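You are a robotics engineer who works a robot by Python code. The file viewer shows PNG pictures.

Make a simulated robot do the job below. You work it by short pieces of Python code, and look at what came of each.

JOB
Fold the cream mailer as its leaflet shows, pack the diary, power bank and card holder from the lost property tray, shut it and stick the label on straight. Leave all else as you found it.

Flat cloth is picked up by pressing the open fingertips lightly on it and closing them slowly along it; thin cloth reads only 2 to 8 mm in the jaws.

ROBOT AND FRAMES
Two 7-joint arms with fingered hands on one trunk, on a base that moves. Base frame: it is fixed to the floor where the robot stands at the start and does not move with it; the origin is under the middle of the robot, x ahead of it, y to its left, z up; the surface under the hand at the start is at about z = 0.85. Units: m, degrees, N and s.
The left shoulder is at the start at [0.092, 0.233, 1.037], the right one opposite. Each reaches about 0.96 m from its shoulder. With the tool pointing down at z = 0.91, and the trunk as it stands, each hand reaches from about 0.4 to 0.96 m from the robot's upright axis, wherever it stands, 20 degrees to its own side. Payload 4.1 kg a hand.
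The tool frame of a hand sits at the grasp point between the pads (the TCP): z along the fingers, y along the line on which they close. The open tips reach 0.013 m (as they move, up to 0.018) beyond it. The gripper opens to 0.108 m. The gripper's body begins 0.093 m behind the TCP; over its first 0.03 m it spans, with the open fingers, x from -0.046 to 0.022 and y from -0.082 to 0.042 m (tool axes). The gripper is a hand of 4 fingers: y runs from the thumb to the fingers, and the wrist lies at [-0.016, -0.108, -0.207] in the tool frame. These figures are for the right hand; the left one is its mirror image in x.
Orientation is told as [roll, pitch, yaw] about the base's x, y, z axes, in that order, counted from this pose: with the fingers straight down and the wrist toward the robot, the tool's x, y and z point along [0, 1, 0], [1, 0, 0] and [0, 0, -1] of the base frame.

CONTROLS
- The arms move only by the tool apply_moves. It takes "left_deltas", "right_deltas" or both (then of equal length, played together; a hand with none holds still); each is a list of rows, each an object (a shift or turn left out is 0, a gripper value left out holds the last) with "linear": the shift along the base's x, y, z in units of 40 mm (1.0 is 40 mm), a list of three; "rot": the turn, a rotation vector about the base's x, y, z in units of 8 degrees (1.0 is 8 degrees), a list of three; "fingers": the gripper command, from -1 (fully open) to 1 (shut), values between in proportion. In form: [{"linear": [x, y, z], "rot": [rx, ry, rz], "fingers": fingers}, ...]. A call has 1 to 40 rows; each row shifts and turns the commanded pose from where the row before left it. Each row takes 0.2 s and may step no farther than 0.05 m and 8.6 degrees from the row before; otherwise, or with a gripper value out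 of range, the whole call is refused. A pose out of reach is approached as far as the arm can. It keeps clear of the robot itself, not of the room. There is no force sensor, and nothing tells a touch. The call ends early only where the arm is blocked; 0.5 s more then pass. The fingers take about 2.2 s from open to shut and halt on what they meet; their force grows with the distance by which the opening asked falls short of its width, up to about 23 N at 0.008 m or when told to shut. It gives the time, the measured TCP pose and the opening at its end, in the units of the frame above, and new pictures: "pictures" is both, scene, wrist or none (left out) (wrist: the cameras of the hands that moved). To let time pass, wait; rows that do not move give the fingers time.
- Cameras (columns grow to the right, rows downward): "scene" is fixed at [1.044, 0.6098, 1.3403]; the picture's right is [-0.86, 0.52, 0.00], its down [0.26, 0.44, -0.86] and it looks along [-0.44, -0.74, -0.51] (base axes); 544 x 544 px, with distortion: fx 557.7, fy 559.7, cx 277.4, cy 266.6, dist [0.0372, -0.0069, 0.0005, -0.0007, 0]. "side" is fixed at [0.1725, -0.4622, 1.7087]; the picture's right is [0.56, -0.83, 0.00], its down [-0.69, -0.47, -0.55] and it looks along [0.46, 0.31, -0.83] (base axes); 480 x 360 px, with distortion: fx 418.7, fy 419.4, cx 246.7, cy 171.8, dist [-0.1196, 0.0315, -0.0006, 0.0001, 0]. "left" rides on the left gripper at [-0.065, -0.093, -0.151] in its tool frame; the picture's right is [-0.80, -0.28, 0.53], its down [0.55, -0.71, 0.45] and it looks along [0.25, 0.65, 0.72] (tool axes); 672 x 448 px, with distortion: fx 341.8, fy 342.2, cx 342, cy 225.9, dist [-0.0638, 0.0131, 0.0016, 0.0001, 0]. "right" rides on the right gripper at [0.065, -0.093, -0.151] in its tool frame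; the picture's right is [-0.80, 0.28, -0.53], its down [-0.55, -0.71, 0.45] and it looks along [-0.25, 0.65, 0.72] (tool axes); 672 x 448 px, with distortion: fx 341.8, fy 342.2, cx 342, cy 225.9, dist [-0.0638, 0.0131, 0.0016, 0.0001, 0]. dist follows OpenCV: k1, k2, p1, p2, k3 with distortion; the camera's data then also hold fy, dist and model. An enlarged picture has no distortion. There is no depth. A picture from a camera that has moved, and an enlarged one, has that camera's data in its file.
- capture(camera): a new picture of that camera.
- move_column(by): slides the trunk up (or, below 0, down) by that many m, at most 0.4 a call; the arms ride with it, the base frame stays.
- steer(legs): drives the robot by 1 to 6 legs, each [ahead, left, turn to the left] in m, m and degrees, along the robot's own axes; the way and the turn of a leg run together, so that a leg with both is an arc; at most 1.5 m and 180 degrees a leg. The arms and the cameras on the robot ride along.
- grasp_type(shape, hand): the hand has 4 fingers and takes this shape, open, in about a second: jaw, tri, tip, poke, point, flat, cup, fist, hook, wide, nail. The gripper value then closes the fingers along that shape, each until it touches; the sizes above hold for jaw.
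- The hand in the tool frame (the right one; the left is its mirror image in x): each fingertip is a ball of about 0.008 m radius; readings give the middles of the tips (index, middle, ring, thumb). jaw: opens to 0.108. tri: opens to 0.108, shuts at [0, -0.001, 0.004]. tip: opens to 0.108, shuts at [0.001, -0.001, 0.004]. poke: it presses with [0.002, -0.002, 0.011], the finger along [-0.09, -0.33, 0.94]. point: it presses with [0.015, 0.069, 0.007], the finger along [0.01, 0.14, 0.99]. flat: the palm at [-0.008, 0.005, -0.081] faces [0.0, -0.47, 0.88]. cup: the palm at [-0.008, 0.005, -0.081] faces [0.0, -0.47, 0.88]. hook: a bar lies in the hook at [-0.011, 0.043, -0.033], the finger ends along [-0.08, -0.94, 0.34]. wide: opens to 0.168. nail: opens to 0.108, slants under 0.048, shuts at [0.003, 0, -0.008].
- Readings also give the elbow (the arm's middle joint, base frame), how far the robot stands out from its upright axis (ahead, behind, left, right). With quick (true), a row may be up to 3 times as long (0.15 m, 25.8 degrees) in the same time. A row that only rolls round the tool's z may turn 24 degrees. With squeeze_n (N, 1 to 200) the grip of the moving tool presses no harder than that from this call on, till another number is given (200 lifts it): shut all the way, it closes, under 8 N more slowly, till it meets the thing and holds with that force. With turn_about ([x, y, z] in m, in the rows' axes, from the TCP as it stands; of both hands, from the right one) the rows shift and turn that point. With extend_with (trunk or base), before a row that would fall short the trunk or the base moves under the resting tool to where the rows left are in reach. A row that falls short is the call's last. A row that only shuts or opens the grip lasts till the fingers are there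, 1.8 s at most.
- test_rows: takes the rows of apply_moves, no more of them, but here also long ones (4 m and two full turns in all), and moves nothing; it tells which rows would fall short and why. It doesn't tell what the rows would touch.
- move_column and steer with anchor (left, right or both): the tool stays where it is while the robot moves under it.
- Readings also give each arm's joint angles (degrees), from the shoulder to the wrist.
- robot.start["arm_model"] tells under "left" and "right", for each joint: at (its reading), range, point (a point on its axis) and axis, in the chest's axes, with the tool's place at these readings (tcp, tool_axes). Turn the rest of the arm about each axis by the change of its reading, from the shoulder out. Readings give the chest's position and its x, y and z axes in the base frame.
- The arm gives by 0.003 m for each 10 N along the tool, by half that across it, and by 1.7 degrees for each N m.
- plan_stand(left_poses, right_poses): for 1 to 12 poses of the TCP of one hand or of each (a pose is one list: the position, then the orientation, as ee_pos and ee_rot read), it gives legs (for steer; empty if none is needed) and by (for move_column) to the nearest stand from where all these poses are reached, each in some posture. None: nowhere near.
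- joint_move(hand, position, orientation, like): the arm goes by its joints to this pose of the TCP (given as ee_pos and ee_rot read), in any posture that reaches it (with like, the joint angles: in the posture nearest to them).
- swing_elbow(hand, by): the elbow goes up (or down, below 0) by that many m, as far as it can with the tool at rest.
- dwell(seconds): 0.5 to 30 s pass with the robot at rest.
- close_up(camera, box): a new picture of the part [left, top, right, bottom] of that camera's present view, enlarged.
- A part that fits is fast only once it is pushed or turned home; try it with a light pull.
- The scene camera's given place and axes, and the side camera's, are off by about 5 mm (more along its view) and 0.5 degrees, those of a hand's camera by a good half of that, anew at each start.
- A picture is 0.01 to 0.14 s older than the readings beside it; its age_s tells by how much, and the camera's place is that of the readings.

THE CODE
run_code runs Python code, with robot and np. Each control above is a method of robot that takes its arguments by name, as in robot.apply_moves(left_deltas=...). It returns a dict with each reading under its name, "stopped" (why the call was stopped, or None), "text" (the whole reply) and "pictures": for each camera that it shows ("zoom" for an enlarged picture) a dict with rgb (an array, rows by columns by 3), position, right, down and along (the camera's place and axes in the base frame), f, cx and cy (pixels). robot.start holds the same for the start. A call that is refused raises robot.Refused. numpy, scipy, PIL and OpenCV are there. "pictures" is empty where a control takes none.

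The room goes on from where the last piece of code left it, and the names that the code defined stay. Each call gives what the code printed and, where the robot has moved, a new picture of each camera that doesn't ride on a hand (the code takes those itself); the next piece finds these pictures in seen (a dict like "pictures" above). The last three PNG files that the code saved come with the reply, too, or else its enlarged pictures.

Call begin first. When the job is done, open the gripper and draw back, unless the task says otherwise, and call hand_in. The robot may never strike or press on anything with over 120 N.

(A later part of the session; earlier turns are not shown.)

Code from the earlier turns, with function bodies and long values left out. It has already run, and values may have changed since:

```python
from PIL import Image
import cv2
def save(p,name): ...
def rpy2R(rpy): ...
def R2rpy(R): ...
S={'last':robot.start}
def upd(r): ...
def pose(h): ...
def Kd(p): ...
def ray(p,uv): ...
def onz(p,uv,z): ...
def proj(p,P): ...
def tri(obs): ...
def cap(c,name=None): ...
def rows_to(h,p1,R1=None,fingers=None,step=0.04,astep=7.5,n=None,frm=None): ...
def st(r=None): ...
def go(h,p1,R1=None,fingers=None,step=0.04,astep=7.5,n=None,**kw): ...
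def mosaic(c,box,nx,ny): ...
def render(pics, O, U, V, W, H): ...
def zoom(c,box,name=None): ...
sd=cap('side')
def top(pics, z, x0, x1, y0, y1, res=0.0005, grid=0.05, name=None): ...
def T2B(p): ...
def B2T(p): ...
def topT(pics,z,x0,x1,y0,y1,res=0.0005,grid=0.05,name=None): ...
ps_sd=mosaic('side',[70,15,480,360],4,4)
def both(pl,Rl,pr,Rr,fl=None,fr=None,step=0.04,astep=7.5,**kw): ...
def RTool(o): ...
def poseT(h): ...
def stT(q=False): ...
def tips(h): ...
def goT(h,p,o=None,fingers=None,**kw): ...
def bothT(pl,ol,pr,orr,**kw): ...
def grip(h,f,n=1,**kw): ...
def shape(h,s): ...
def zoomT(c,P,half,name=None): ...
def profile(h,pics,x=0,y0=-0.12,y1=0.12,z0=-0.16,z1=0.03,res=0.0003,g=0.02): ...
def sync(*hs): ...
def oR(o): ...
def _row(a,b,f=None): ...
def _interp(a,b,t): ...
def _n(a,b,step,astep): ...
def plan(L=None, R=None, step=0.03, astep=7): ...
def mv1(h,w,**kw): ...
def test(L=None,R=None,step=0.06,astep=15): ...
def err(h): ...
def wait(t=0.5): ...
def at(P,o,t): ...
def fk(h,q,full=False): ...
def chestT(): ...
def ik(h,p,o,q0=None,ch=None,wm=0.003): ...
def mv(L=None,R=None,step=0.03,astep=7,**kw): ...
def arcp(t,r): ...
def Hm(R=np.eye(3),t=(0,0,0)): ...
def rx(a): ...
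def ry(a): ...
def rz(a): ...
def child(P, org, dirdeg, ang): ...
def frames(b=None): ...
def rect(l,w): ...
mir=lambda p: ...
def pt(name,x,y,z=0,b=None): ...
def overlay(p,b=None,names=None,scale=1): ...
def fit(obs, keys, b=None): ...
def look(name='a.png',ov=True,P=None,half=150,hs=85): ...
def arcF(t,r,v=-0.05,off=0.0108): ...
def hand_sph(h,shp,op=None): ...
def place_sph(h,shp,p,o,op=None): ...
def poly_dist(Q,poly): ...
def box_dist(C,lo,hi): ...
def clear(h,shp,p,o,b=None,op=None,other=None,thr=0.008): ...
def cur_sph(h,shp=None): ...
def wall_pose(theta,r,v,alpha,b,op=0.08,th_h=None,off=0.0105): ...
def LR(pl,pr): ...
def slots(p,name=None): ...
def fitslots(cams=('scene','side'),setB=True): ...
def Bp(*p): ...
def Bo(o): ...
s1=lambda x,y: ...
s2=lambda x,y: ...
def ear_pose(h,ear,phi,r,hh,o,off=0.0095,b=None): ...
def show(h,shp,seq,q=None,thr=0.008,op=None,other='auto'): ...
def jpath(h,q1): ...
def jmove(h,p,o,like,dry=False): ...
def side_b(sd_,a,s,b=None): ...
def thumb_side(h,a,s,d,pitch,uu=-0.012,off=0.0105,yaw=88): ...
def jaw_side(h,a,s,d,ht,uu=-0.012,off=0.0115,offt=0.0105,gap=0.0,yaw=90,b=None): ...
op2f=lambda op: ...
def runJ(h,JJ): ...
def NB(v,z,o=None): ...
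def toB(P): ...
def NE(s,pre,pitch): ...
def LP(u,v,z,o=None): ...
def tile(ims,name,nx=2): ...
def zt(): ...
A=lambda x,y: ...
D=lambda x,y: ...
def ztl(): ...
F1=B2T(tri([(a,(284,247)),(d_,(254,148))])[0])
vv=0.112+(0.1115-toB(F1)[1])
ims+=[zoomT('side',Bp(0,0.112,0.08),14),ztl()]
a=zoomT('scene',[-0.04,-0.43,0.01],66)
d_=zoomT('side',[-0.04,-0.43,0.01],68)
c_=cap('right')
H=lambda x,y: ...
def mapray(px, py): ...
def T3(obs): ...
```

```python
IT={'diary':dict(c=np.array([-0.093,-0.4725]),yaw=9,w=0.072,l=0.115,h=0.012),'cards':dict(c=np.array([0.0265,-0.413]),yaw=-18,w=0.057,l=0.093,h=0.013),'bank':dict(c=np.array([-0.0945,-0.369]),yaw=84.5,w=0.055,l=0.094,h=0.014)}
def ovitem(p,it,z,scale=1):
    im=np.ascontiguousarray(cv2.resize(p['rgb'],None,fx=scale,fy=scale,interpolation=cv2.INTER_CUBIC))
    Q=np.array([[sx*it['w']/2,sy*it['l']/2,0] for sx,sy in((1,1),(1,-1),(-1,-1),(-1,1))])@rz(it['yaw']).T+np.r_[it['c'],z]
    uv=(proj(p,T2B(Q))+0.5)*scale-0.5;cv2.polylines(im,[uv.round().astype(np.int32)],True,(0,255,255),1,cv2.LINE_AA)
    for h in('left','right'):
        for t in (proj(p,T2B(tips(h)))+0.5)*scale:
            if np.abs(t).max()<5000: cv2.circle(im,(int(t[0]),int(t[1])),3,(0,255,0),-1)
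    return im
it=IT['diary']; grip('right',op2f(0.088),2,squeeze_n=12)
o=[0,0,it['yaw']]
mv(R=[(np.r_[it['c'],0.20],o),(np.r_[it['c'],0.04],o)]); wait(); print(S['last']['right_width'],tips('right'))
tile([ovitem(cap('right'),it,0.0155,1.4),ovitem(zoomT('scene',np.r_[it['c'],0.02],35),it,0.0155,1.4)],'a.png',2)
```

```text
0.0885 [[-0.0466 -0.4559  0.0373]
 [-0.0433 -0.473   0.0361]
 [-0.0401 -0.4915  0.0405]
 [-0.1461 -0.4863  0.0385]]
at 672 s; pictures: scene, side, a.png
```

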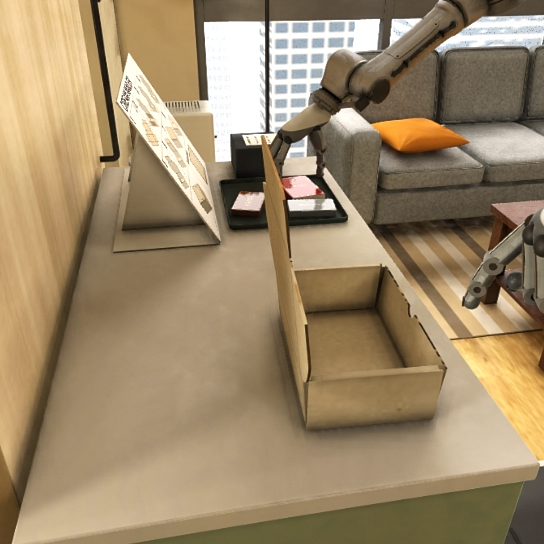

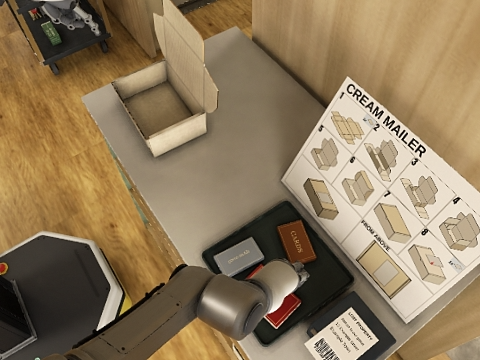

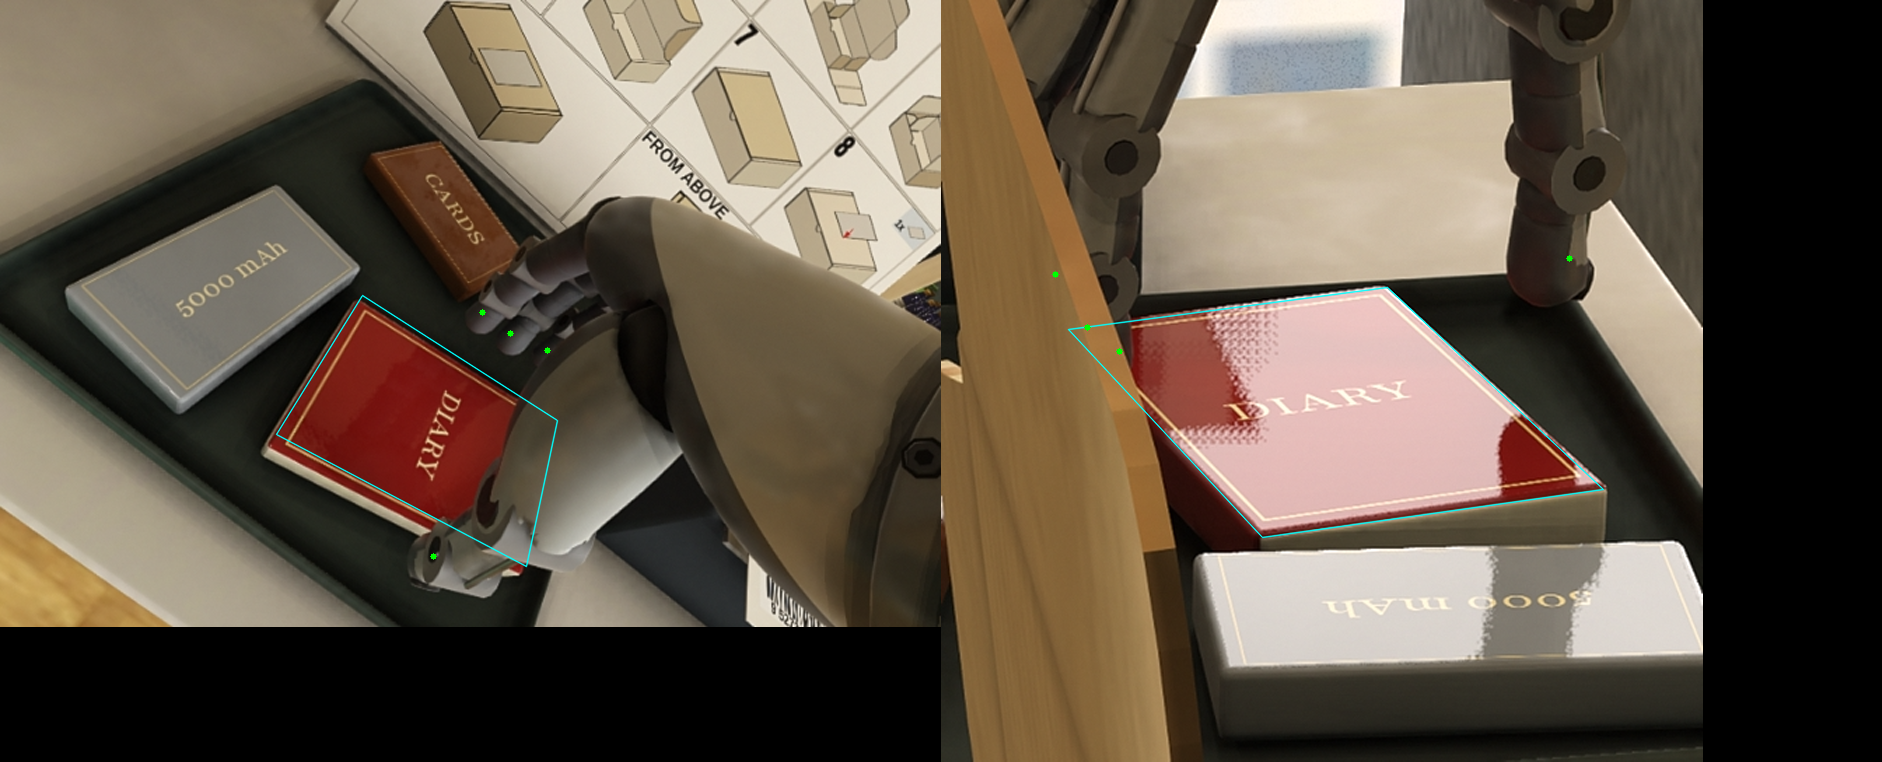

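```python
OFF=np.array([-0.0035,0.0])
def descend(h,c,o,zs,thr=0.8):
    e0=err(h)[2]
    for z in zs:
        mv1(h,[(np.r_[c,z],o)],step=0.005); wait(); e=err(h); print(z,e,tips(h)[:,2])
        if e[2]>thr: return z
    return z
c=it['c']+OFF
mv(R=[(np.r_[c,0.03],o)],step=0.005)
z=descend('right',c,o,(0.019,0.0165,0.0145,0.013))
tile([cap('right'),zoomT('scene',np.r_[it['c'],0.02],35)],'b.png',2)
grip('right',1,2,squeeze_n=12); wait(); print(S['last']['right_width'],err('right'),tips('right'))
mv(R=[(np.r_[c,z+0.03],o)],step=0.006); wait(); print(S['last']['right_width'])
tile([cap('right'),zoomT('scene',np.r_[it['c'],0.03],40)],'a.png',2)
```

```text
0.019 [-2.5  0.9  0.2] [0.0156 0.0144 0.0188 0.0168]
0.0165 [-1.   0.4  0.5] [0.0135 0.0134 0.0167 0.0145]
0.0145 [-0.2  1.5  1.4] [0.0127 0.0123 0.0159 0.0131]
0.0704 [-0.   0.8  1.4] [[-0.0553 -0.4567  0.0117]
 [-0.0517 -0.4754  0.0119]
 [-0.0479 -0.4919  0.0163]
 [-0.138  -0.4835  0.0128]]
0.0393
at 681 s; pictures: scene, side, b.png, a.png
```

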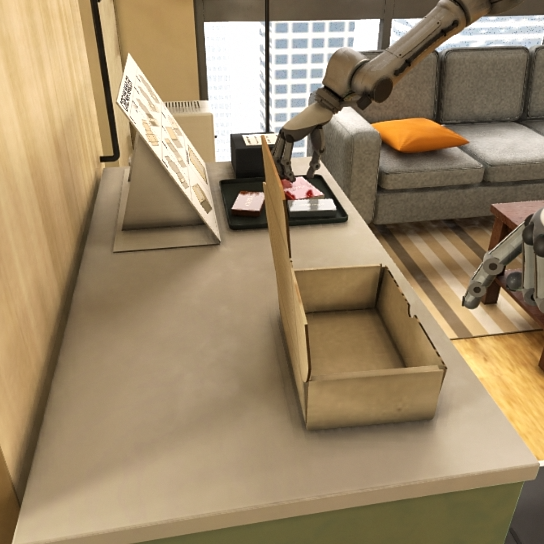

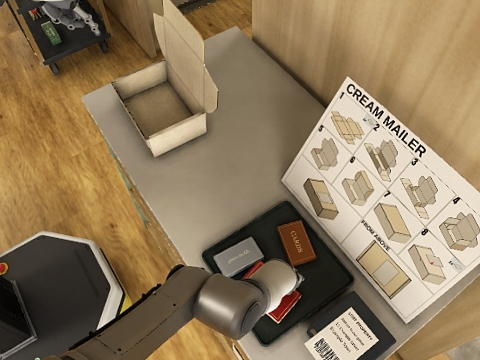

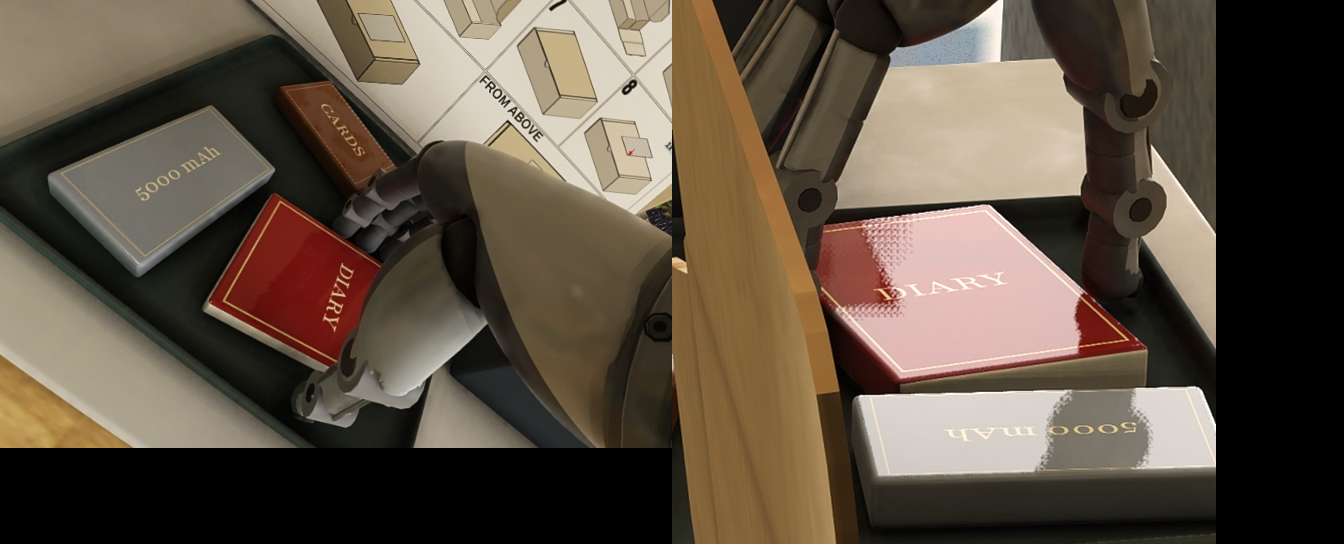

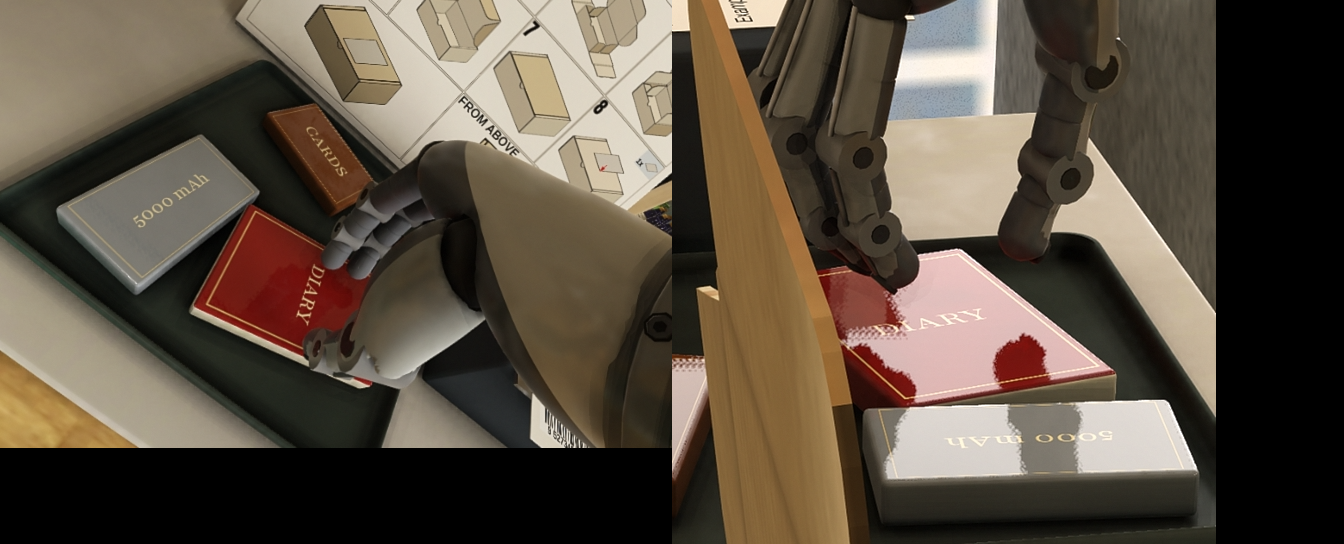

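```python
mv(R=[(np.r_[c,0.07],o)],step=0.01); shape('right','tri'); grip('right',op2f(0.088),2); wait(); print(S['last']['right_width'],S['last']['right_fingertips'])
a=zoomT('scene',np.r_[it['c'],0.02],35); c_=cap('right')
tile([ovitem(c_,it,0.0155,1.4),ovitem(a,it,0.0155,1.4)],'a.png',2)
```

```text
0.088 [[0.0096, 0.0514, 0.0046], [-0.0094, 0.0519, 0.004], [-0.0273, -0.0078, -0.061], [-0.0058, -0.0505, 0.0028]]
at 686 s; pictures: scene, side, a.png
```

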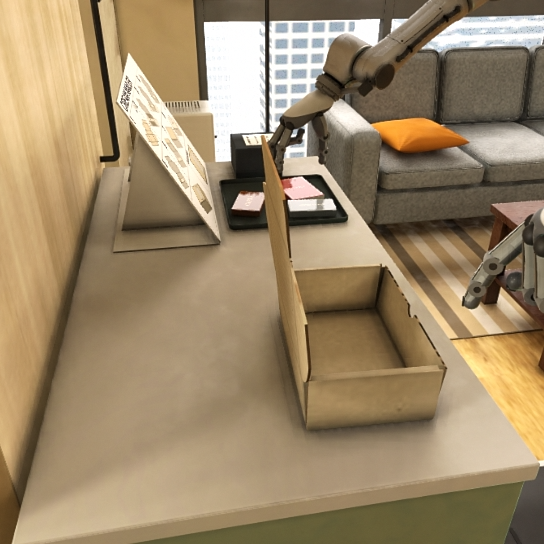

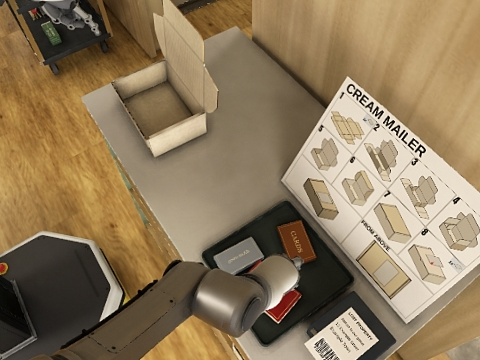

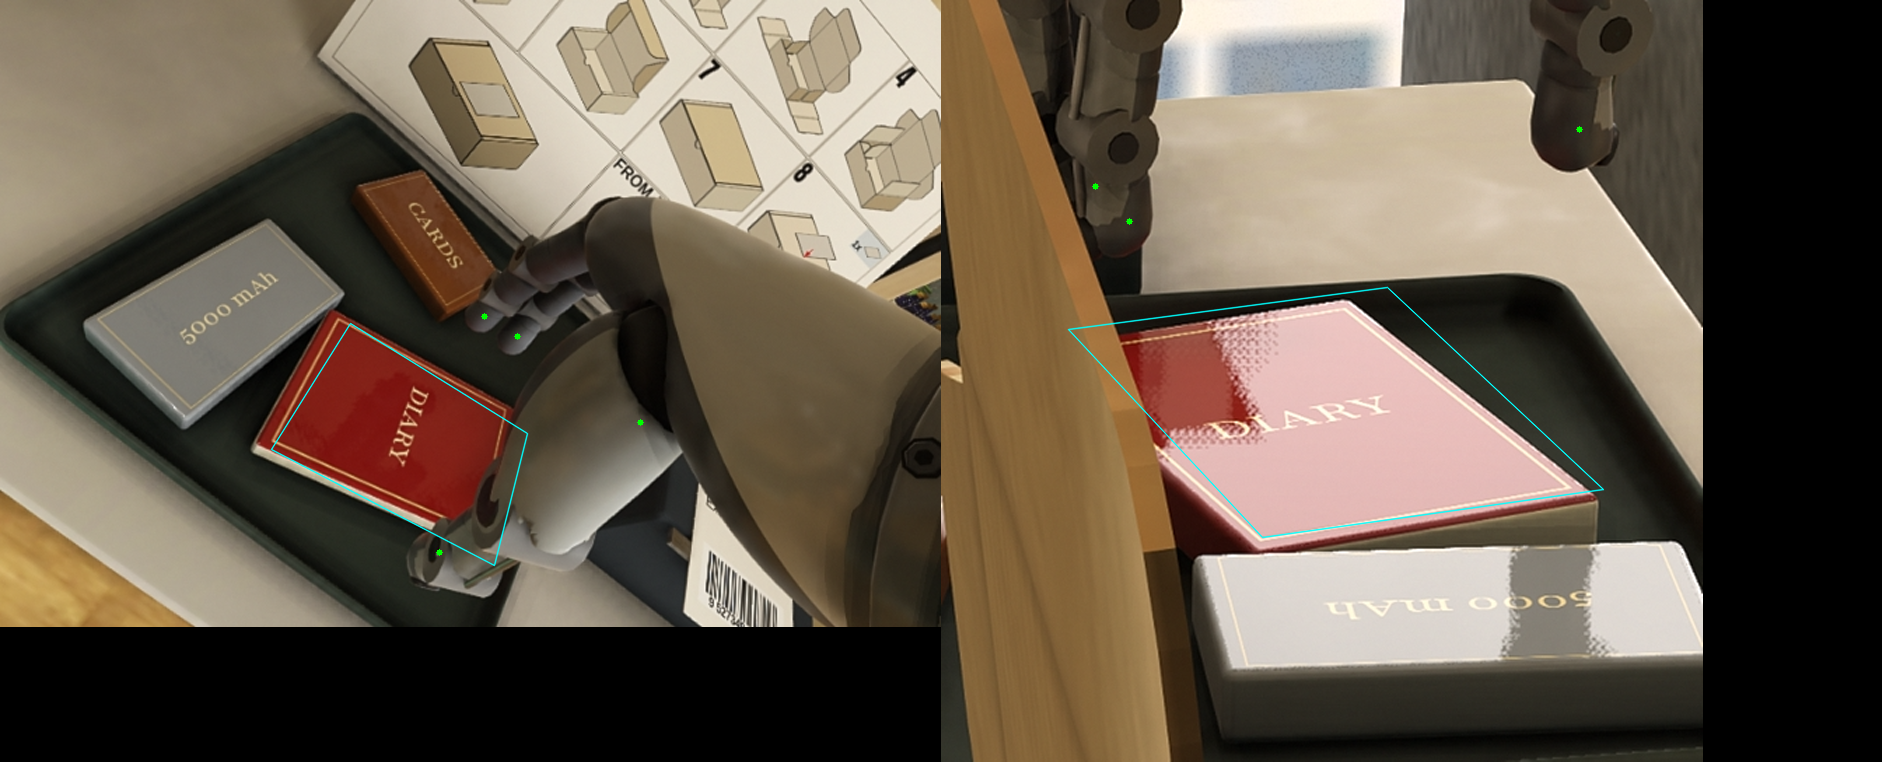

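```python
Z=lambda x,y:((x-941)/1.4,y/1.4)
P=[B2T(onz(a,Z(*uv),0.8655)) for uv in((1262,549),(1594,492),(1350,300))]; print(np.array(P))
it['c']=((P[0]+P[2])/2)[:2]; d=P[1]-P[2]; it['yaw']=float(np.degrees(np.arctan2(d[1],d[0]))-90); print(it)
o=[0,1.0,it['yaw']]; o=[0,-1.0,it['yaw']]
c=it['c']+np.array([-0.002,0.0])
mv(R=[(np.r_[c,0.03],o)],step=0.01)
z=descend('right',c,o,(0.017,0.014,0.012,0.011),thr=2.2)
grip('right',1,2,squeeze_n=16); wait(); print(S['last']['right_width'],err('right'),tips('right'))
ims=[zoomT('scene',np.r_[it['c'],0.02],30)]
mv(R=[(np.r_[c,z+0.009],o)],step=0.002); wait(); print(S['last']['right_width'],err('right'),tips('right'))
ims+=[zoomT('scene',np.r_[it['c'],0.02],30),cap('right')]
tile(ims,'a.png',2)
```

```text
[[-0.0652 -0.4044  0.0155]
 [-0.1353 -0.4199  0.0155]
 [-0.1101 -0.5287  0.0155]]
{'c': array([-0.0876, -0.4665]), 'yaw': 13.05722043368499, 'w': 0.072, 'l': 0.115, 'h': 0.012}
0.017 [-1.2  0.1 -1.5] [0.0117 0.012  0.0763 0.012 ]
0.014 [-0.9  0.1  2.3] [0.0125 0.0131 0.0771 0.0119]
0.0685 [-1.3 -0.7  1.6] [[-0.0534 -0.4493  0.012 ]
 [-0.048  -0.4663  0.0122]
 [-0.0936 -0.4956  0.0789]
 [-0.1329 -0.4822  0.0118]]
0.068 [-1.6 -0.6 -1. ] [[-0.0542 -0.4486  0.0183]
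 [-0.0477 -0.4674  0.0188]
 [-0.0903 -0.4943  0.0929]
 [-0.1332 -0.482   0.0179]]
at 693 s; pictures: scene, side, a.png
```

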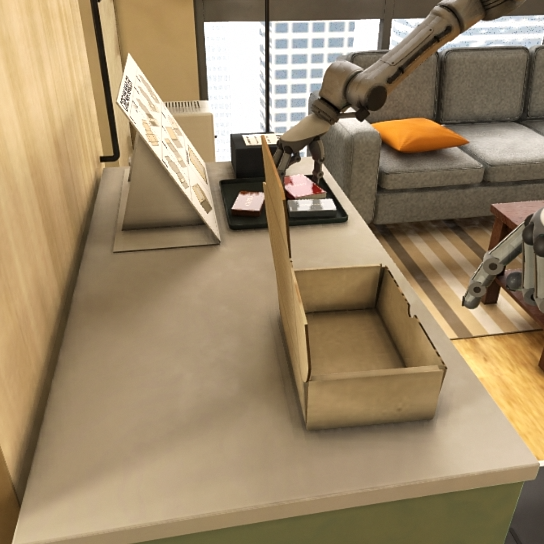

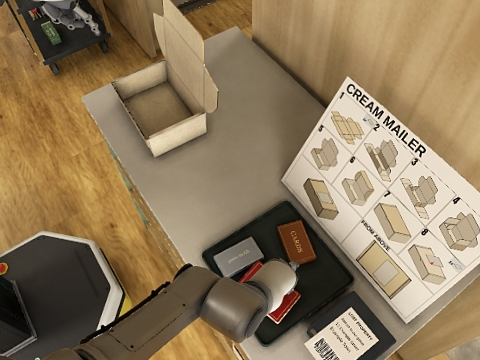

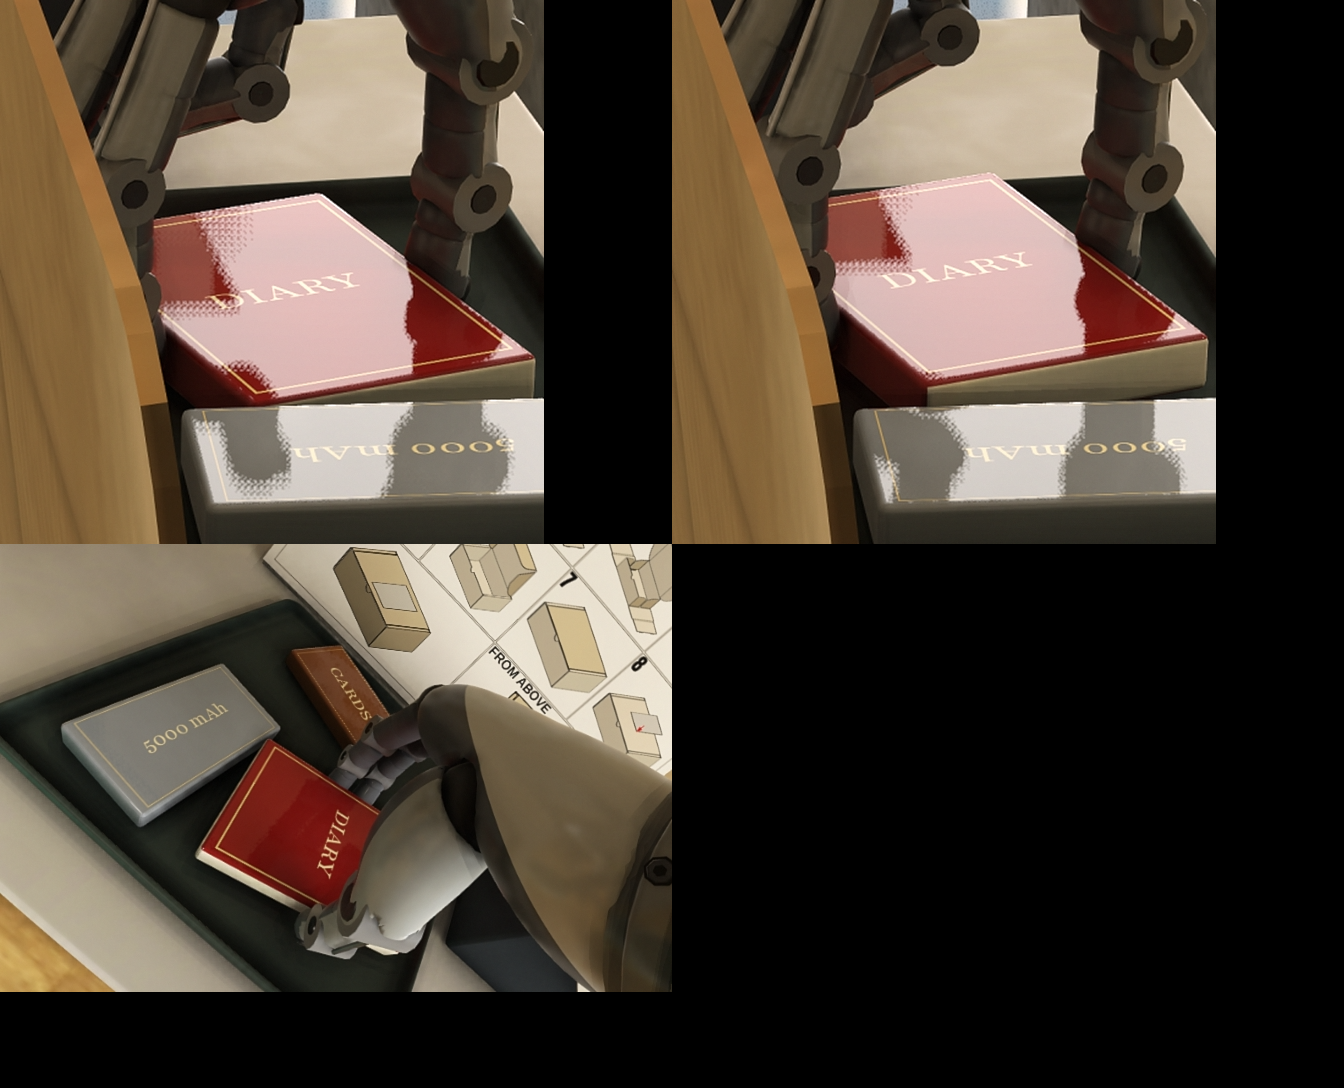

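```python
a0=cap('right'); wait(4); print(S['last']['right_width'])
mv(R=[(np.r_[c,z+0.02],o)],step=0.003); wait(1); print(S['last']['right_width']); a1=cap('right')
tile([a0,a1,zoomT('scene',np.r_[it['c'],0.03],30)],'a.png',2)
```

```text
0.0681
0.0681
at 700 s; pictures: scene, side, a.png
```

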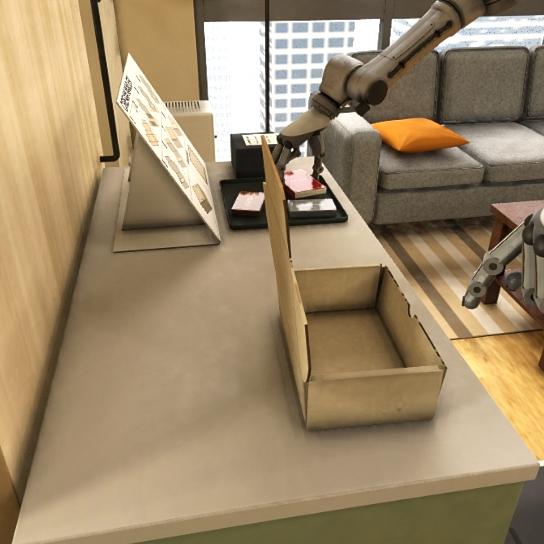

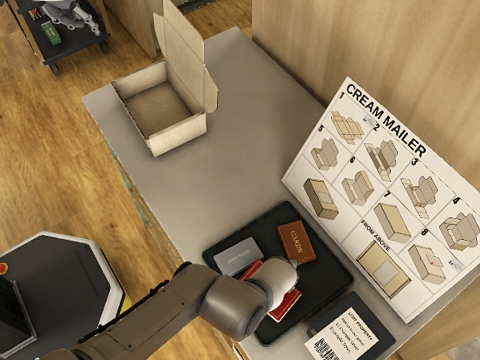

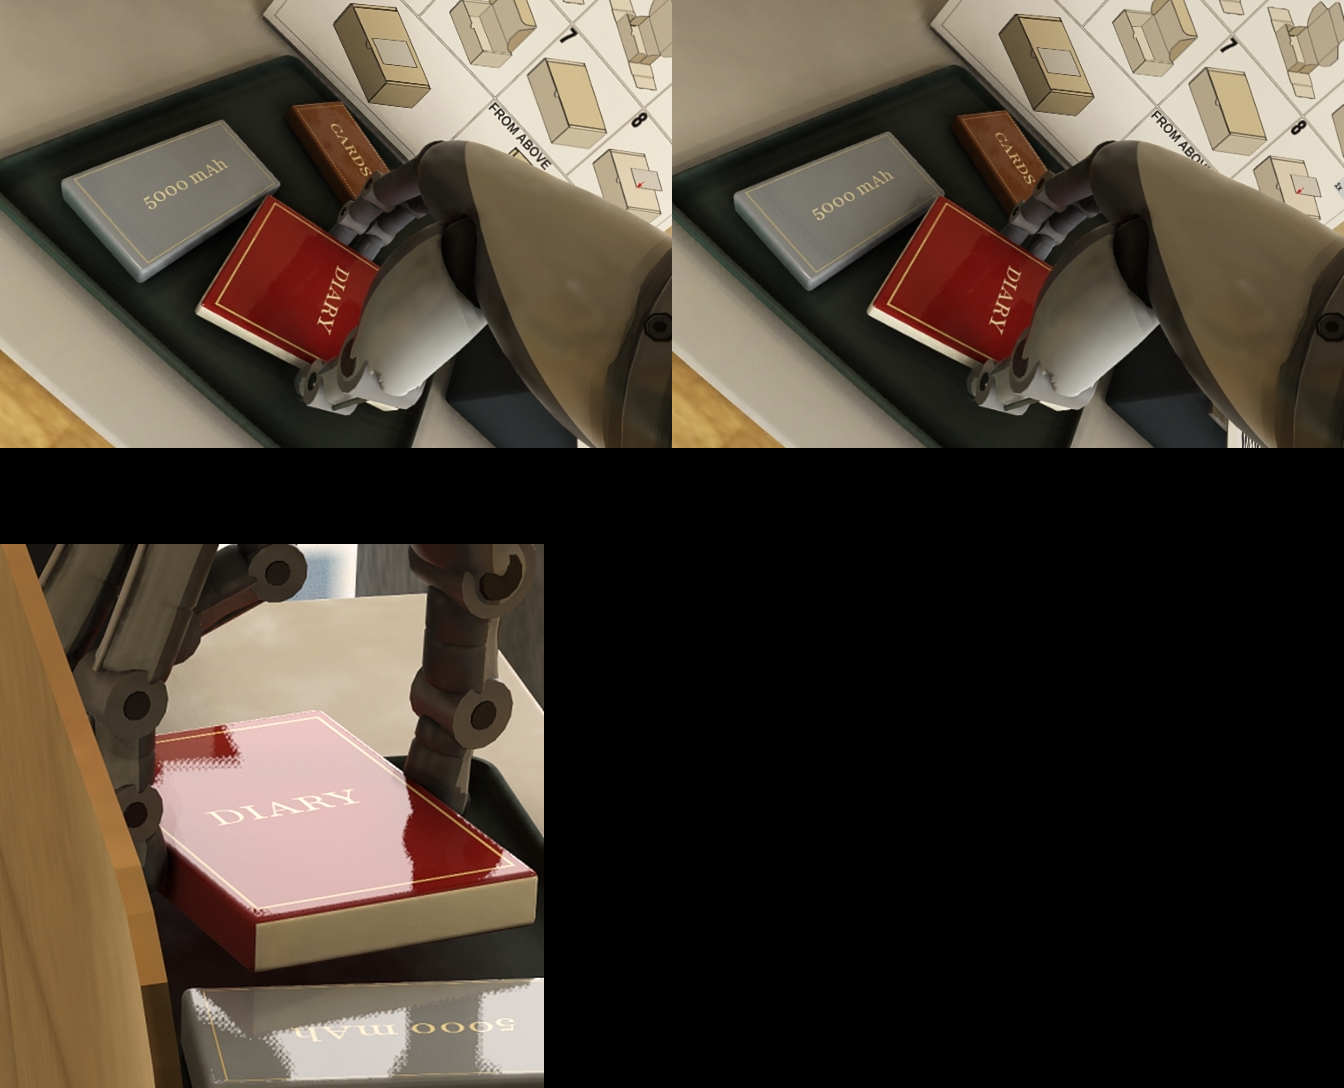

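```python
mv(L=[([-0.15,0.42,0.2],[0,0,-25])])
ob=Bo([0,-1,0]); pb=Bp(-0.008,0.0,0)[:2]
print(clear('right','jaw',np.r_[pb,0.0145],ob,op=0.085,thr=0.012))
W=[(np.r_[c,0.05],o),([pb[0]-0.01,-0.17,0.06],ob),([pb[0],-0.14,0.115],ob),(np.r_[pb,0.115],ob)]
test(R=W+[(np.r_[pb,0.015],ob)])
mv(R=W,step=0.012,astep=2); wait(); print(S['last']['right_width'])
mv(R=[(np.r_[pb,0.035],ob)],step=0.008); wait(); print(S['last']['right_width'],err('right'))
tile([cap('right'),zoomT('scene',Bp(0,0,0.04),100)],'a.png',2)
```

```text
{'base:iT': 0, 'base:mT': 0, 'base:tT': 1, 'table:iT': 3, 'table:tT': 3, 'table:mT': 3, 'base:i2': 4, 'base:rT': 4, 'base:m2': 5, 'base:t2': 6, 'table:i2': 7, 'table:m2': 7, 'table:rT': 7, 'base:r2': 9, 'table:t2': 9, 'F:tT': 10, 'F:t2': 11, 'table:r2': 12}
14 rows: every row is in reach
right fingertips at the last pose, as now bent (base frame): [[0.695, 0.15, 0.861], [0.689, 0.132, 0.861], [0.638, 0.134, 0.936], [0.611, 0.17, 0.861]]
0.0683
0.0679 [-0.1  1.1  0.2]
at 717 s; pictures: scene, side, a.png
```

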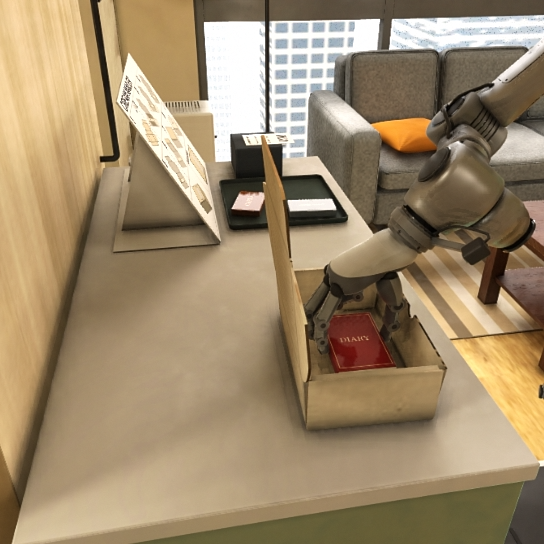

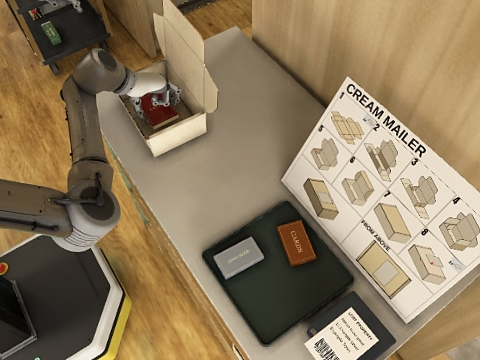

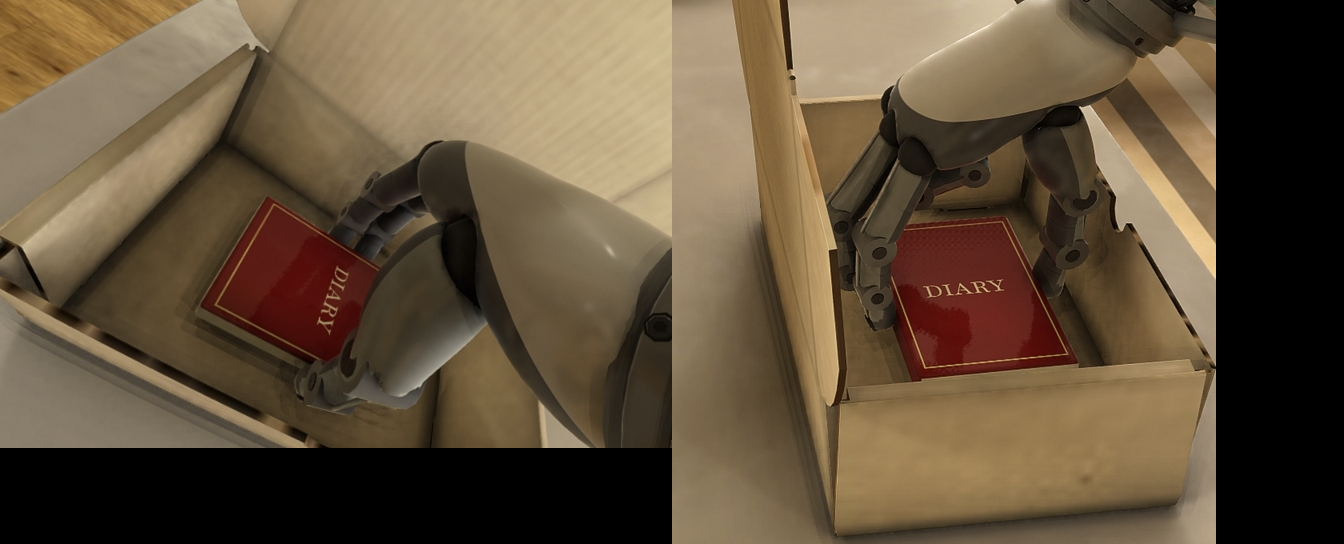

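```python
pb=Bp(-0.004,0.0,0)[:2]
mv(R=[(np.r_[pb,0.02],ob)],step=0.005)
z=descend('right',pb,ob,(0.016,0.014,0.0125),thr=0.8)
grip('right',op2f(0.084),1); wait(); mv(R=[(np.r_[pb,0.04],ob)],step=0.006); mv(R=[(np.r_[pb,0.125],ob)],step=0.02)
it=IT['bank']; grip('right',op2f(0.068),1)
o=[0,-1,it['yaw']]; c=it['c']+np.array([-0.002,-0.002])
W=[([-0.06,-0.15,0.14],[0,0,35]),(np.r_[c,0.13],o),(np.r_[c,0.035],o)]; test(R=W+[(np.r_[c,0.014],o)])
mv(R=W); wait(); print(S['last']['right_width'],tips('right')); stT(1)
tile([ovitem(cap('right'),it,0.0175,1.4),ovitem(zoomT('scene',np.r_[it['c'],0.02],35),it,0.0175,1.4)],'a.png',2)
```

```text
0.016 [-1.4  0.9  0. ] [0.0122 0.0126 0.0868 0.0121]
0.014 [-1.4  1.   1.5] [0.0116 0.012  0.0863 0.0117]
12 rows: every row is in reach
right fingertips at the last pose, as now bent (base frame): [[0.449, -0.214, 0.86], [0.466, -0.223, 0.86], [0.459, -0.276, 0.923], [0.424, -0.295, 0.86]]
0.068 [[-0.1015 -0.3287  0.0317]
 [-0.0831 -0.3319  0.0321]
 [-0.0709 -0.3822  0.0943]
 [-0.0974 -0.413   0.0326]]
left [-0.1492  0.4202  0.1984] [ -0.    0.1 -24.6] w 0.1037 point ('q', [17.0, 79.2, -32.6, 138.1, 47.8, -57.0, 41.5], 'el', array([-0.49,  0.71,  0.41]))
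right [-0.0971 -0.3716  0.0354] [ 0.1 -0.8 84.5] w 0.068 tri ('q', [32.3, 65.9, -41.1, 75.2, 113.1, -70.8, -85.8], 'el', array([-0.42, -0.46,  0.36]))
at 732 s; pictures: scene, side, a.png
```

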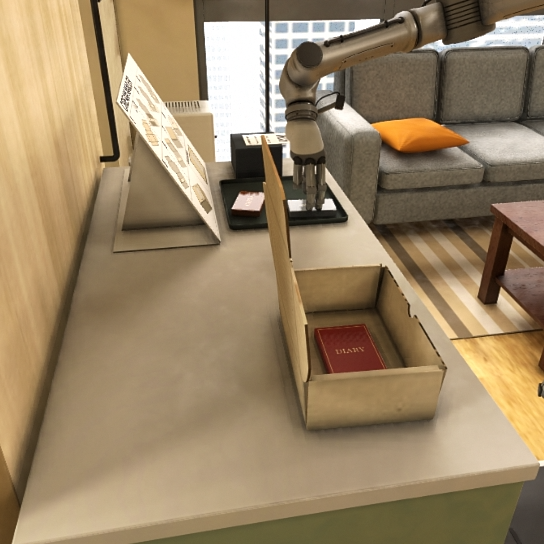

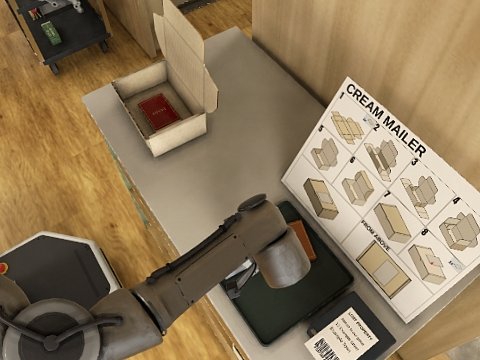

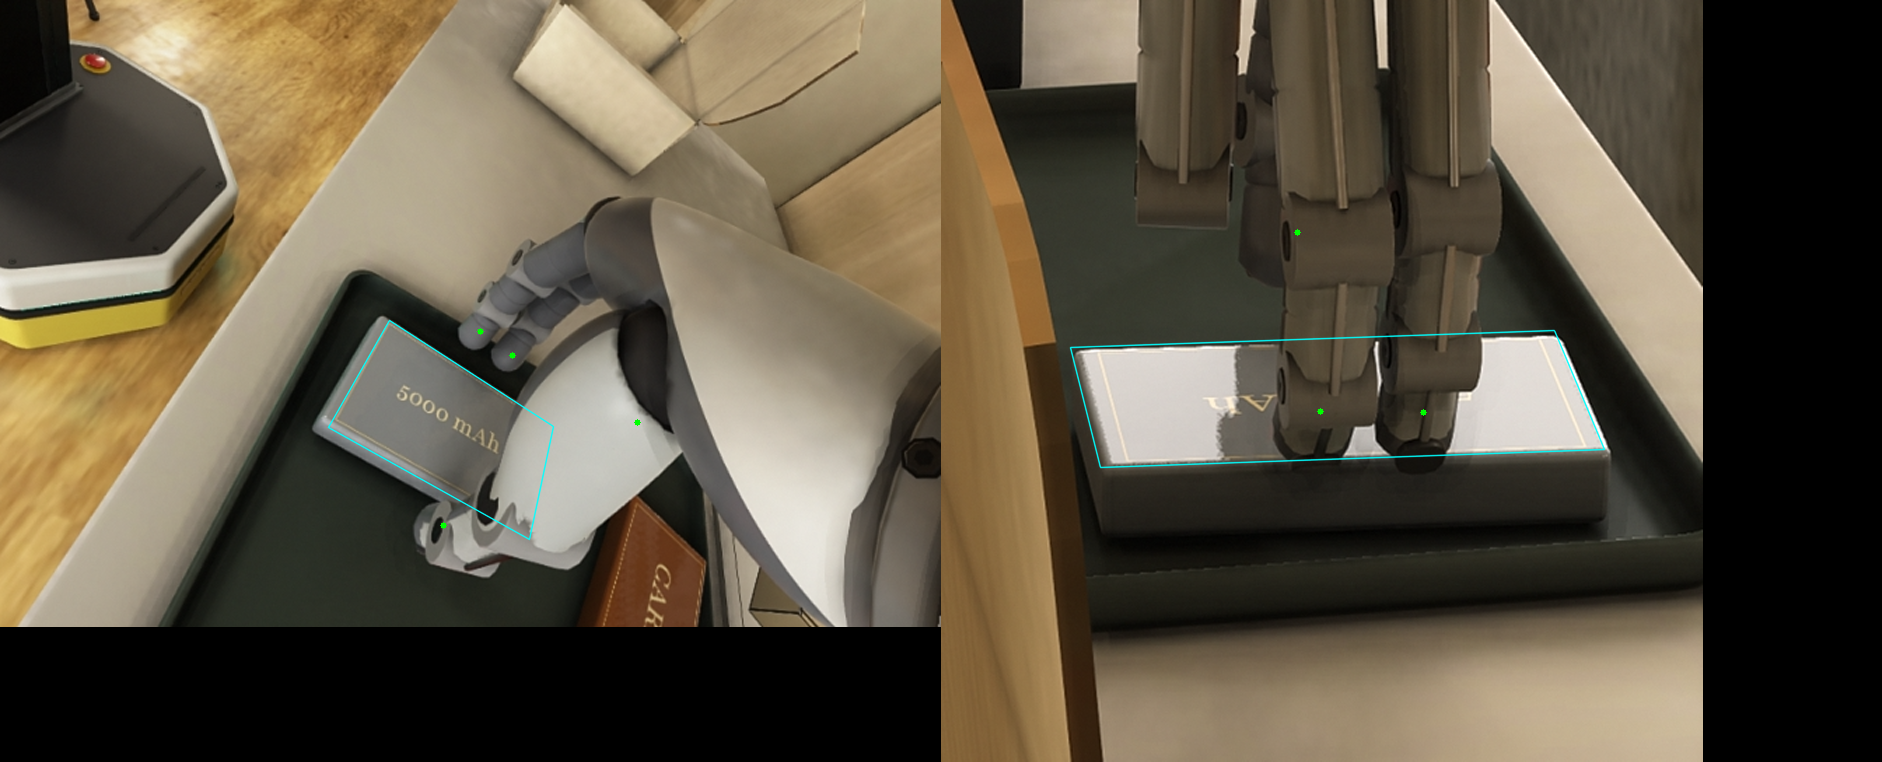

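```python
import inspect
print(stT(1))
print(it, c, o)
print(IT)
```

```text
left [-0.1492  0.4202  0.1984] [ -0.    0.1 -24.6] w 0.1037 point ('q', [17.0, 79.2, -32.6, 138.1, 47.8, -57.0, 41.5], 'el', array([-0.49,  0.71,  0.41]))
right [-0.0971 -0.3716  0.0354] [ 0.1 -0.8 84.5] w 0.068 tri ('q', [32.3, 65.9, -41.1, 75.2, 113.1, -70.8, -85.8], 'el', array([-0.42, -0.46,  0.36]))
None
{'c': array([-0.0945, -0.369 ]), 'yaw': 84.5, 'w': 0.055, 'l': 0.094, 'h': 0.014} [-0.0965 -0.371 ] [0, -1, 84.5]
{'diary': {'c': array([-0.0876, -0.4665]), 'yaw': 13.05722043368499, 'w': 0.072, 'l': 0.115, 'h': 0.012}, 'cards': {'c': array([ 0.0265, -0.413 ]), 'yaw': -18, 'w': 0.057, 'l': 0.093, 'h': 0.013}, 'bank': {'c': array([-0.0945, -0.369 ]), 'yaw': 84.5, 'w': 0.055, 'l': 0.094, 'h': 0.014}}
at 732 s; pictures: none, as the robot has not moved
```

```python
p=cap('right'); a=ovitem(p,it,0.017,1.5)
z=zoomT('scene',[-0.07,-0.40,0.02],70); b=ovitem(z,it,0.017,1.3)
z2=zoomT('side',[-0.07,-0.40,0.02],70); b2=ovitem(z2,it,0.017,1.3)
tile([a,b,b2],'a.png',2)
```

```text
at 732 s; pictures: a.png
```

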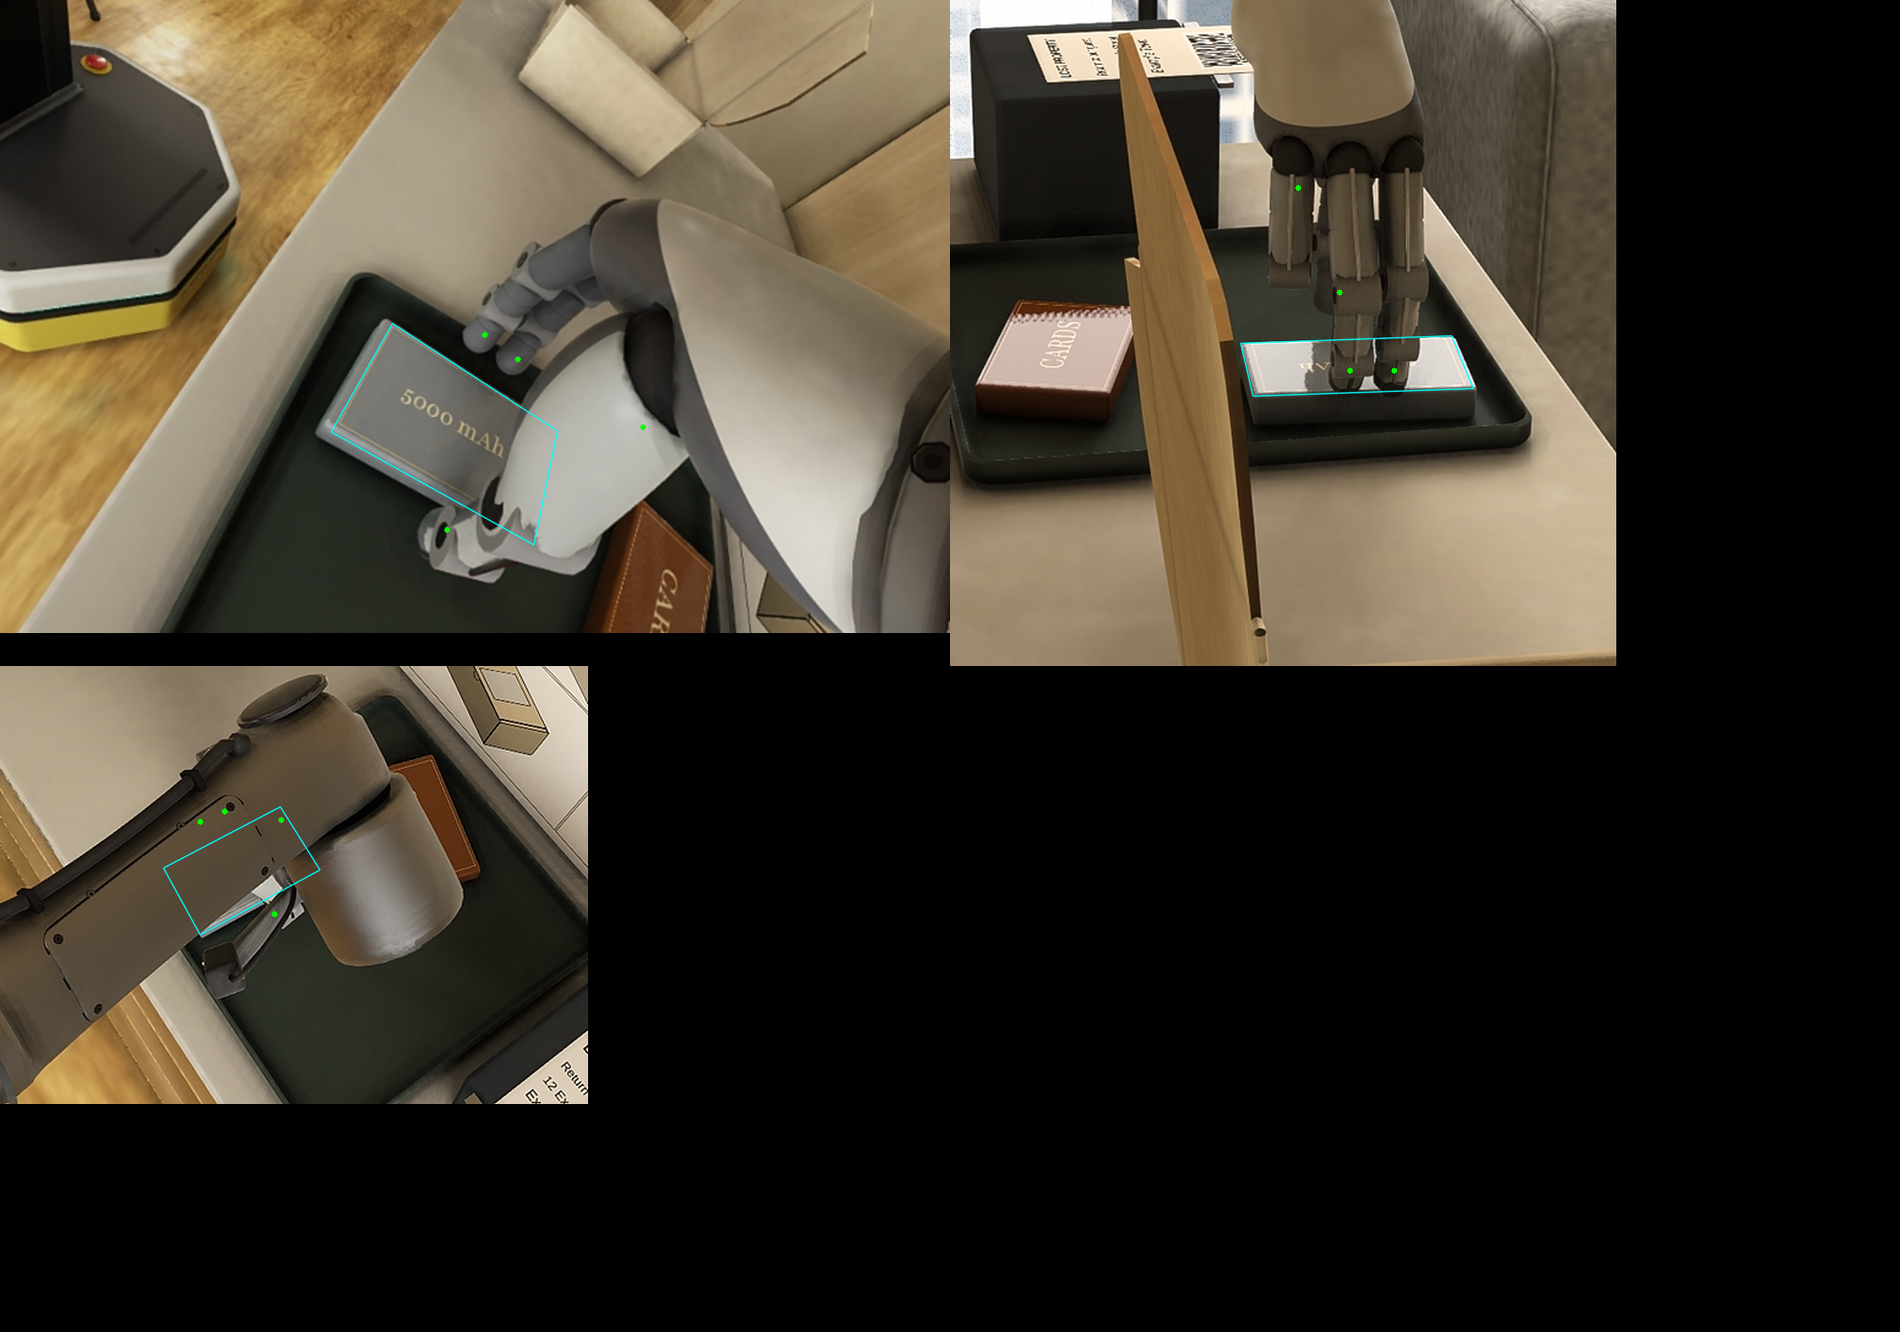

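```python
z=descend('right',c,o,(0.024,0.017,0.014,0.012),thr=2.2)
p=cap('right'); a=ovitem(p,it,0.017,1.3)
zz=zoomT('scene',[-0.09,-0.37,0.02],45); b=ovitem(zz,it,0.017,1.1)
tile([a,b],'a.png',2); stT(0)
```

```text
0.024 [-1.3  1.9 -1.4] [0.0189 0.0193 0.0815 0.0198]
0.017 [-1.9  1.6  0.3] [0.0136 0.014  0.0762 0.0145]
0.014 [-2.   1.3  3.1] [0.0132 0.0137 0.0762 0.0145]
left [-0.1506  0.4213  0.1998] [ -0.    0.1 -24.6] w 0.1037 point 
right [-0.0985 -0.3697  0.0171] [-0.1 -0.5 84.5] w 0.0694 tri
at 736 s; pictures: scene, side, a.png
```

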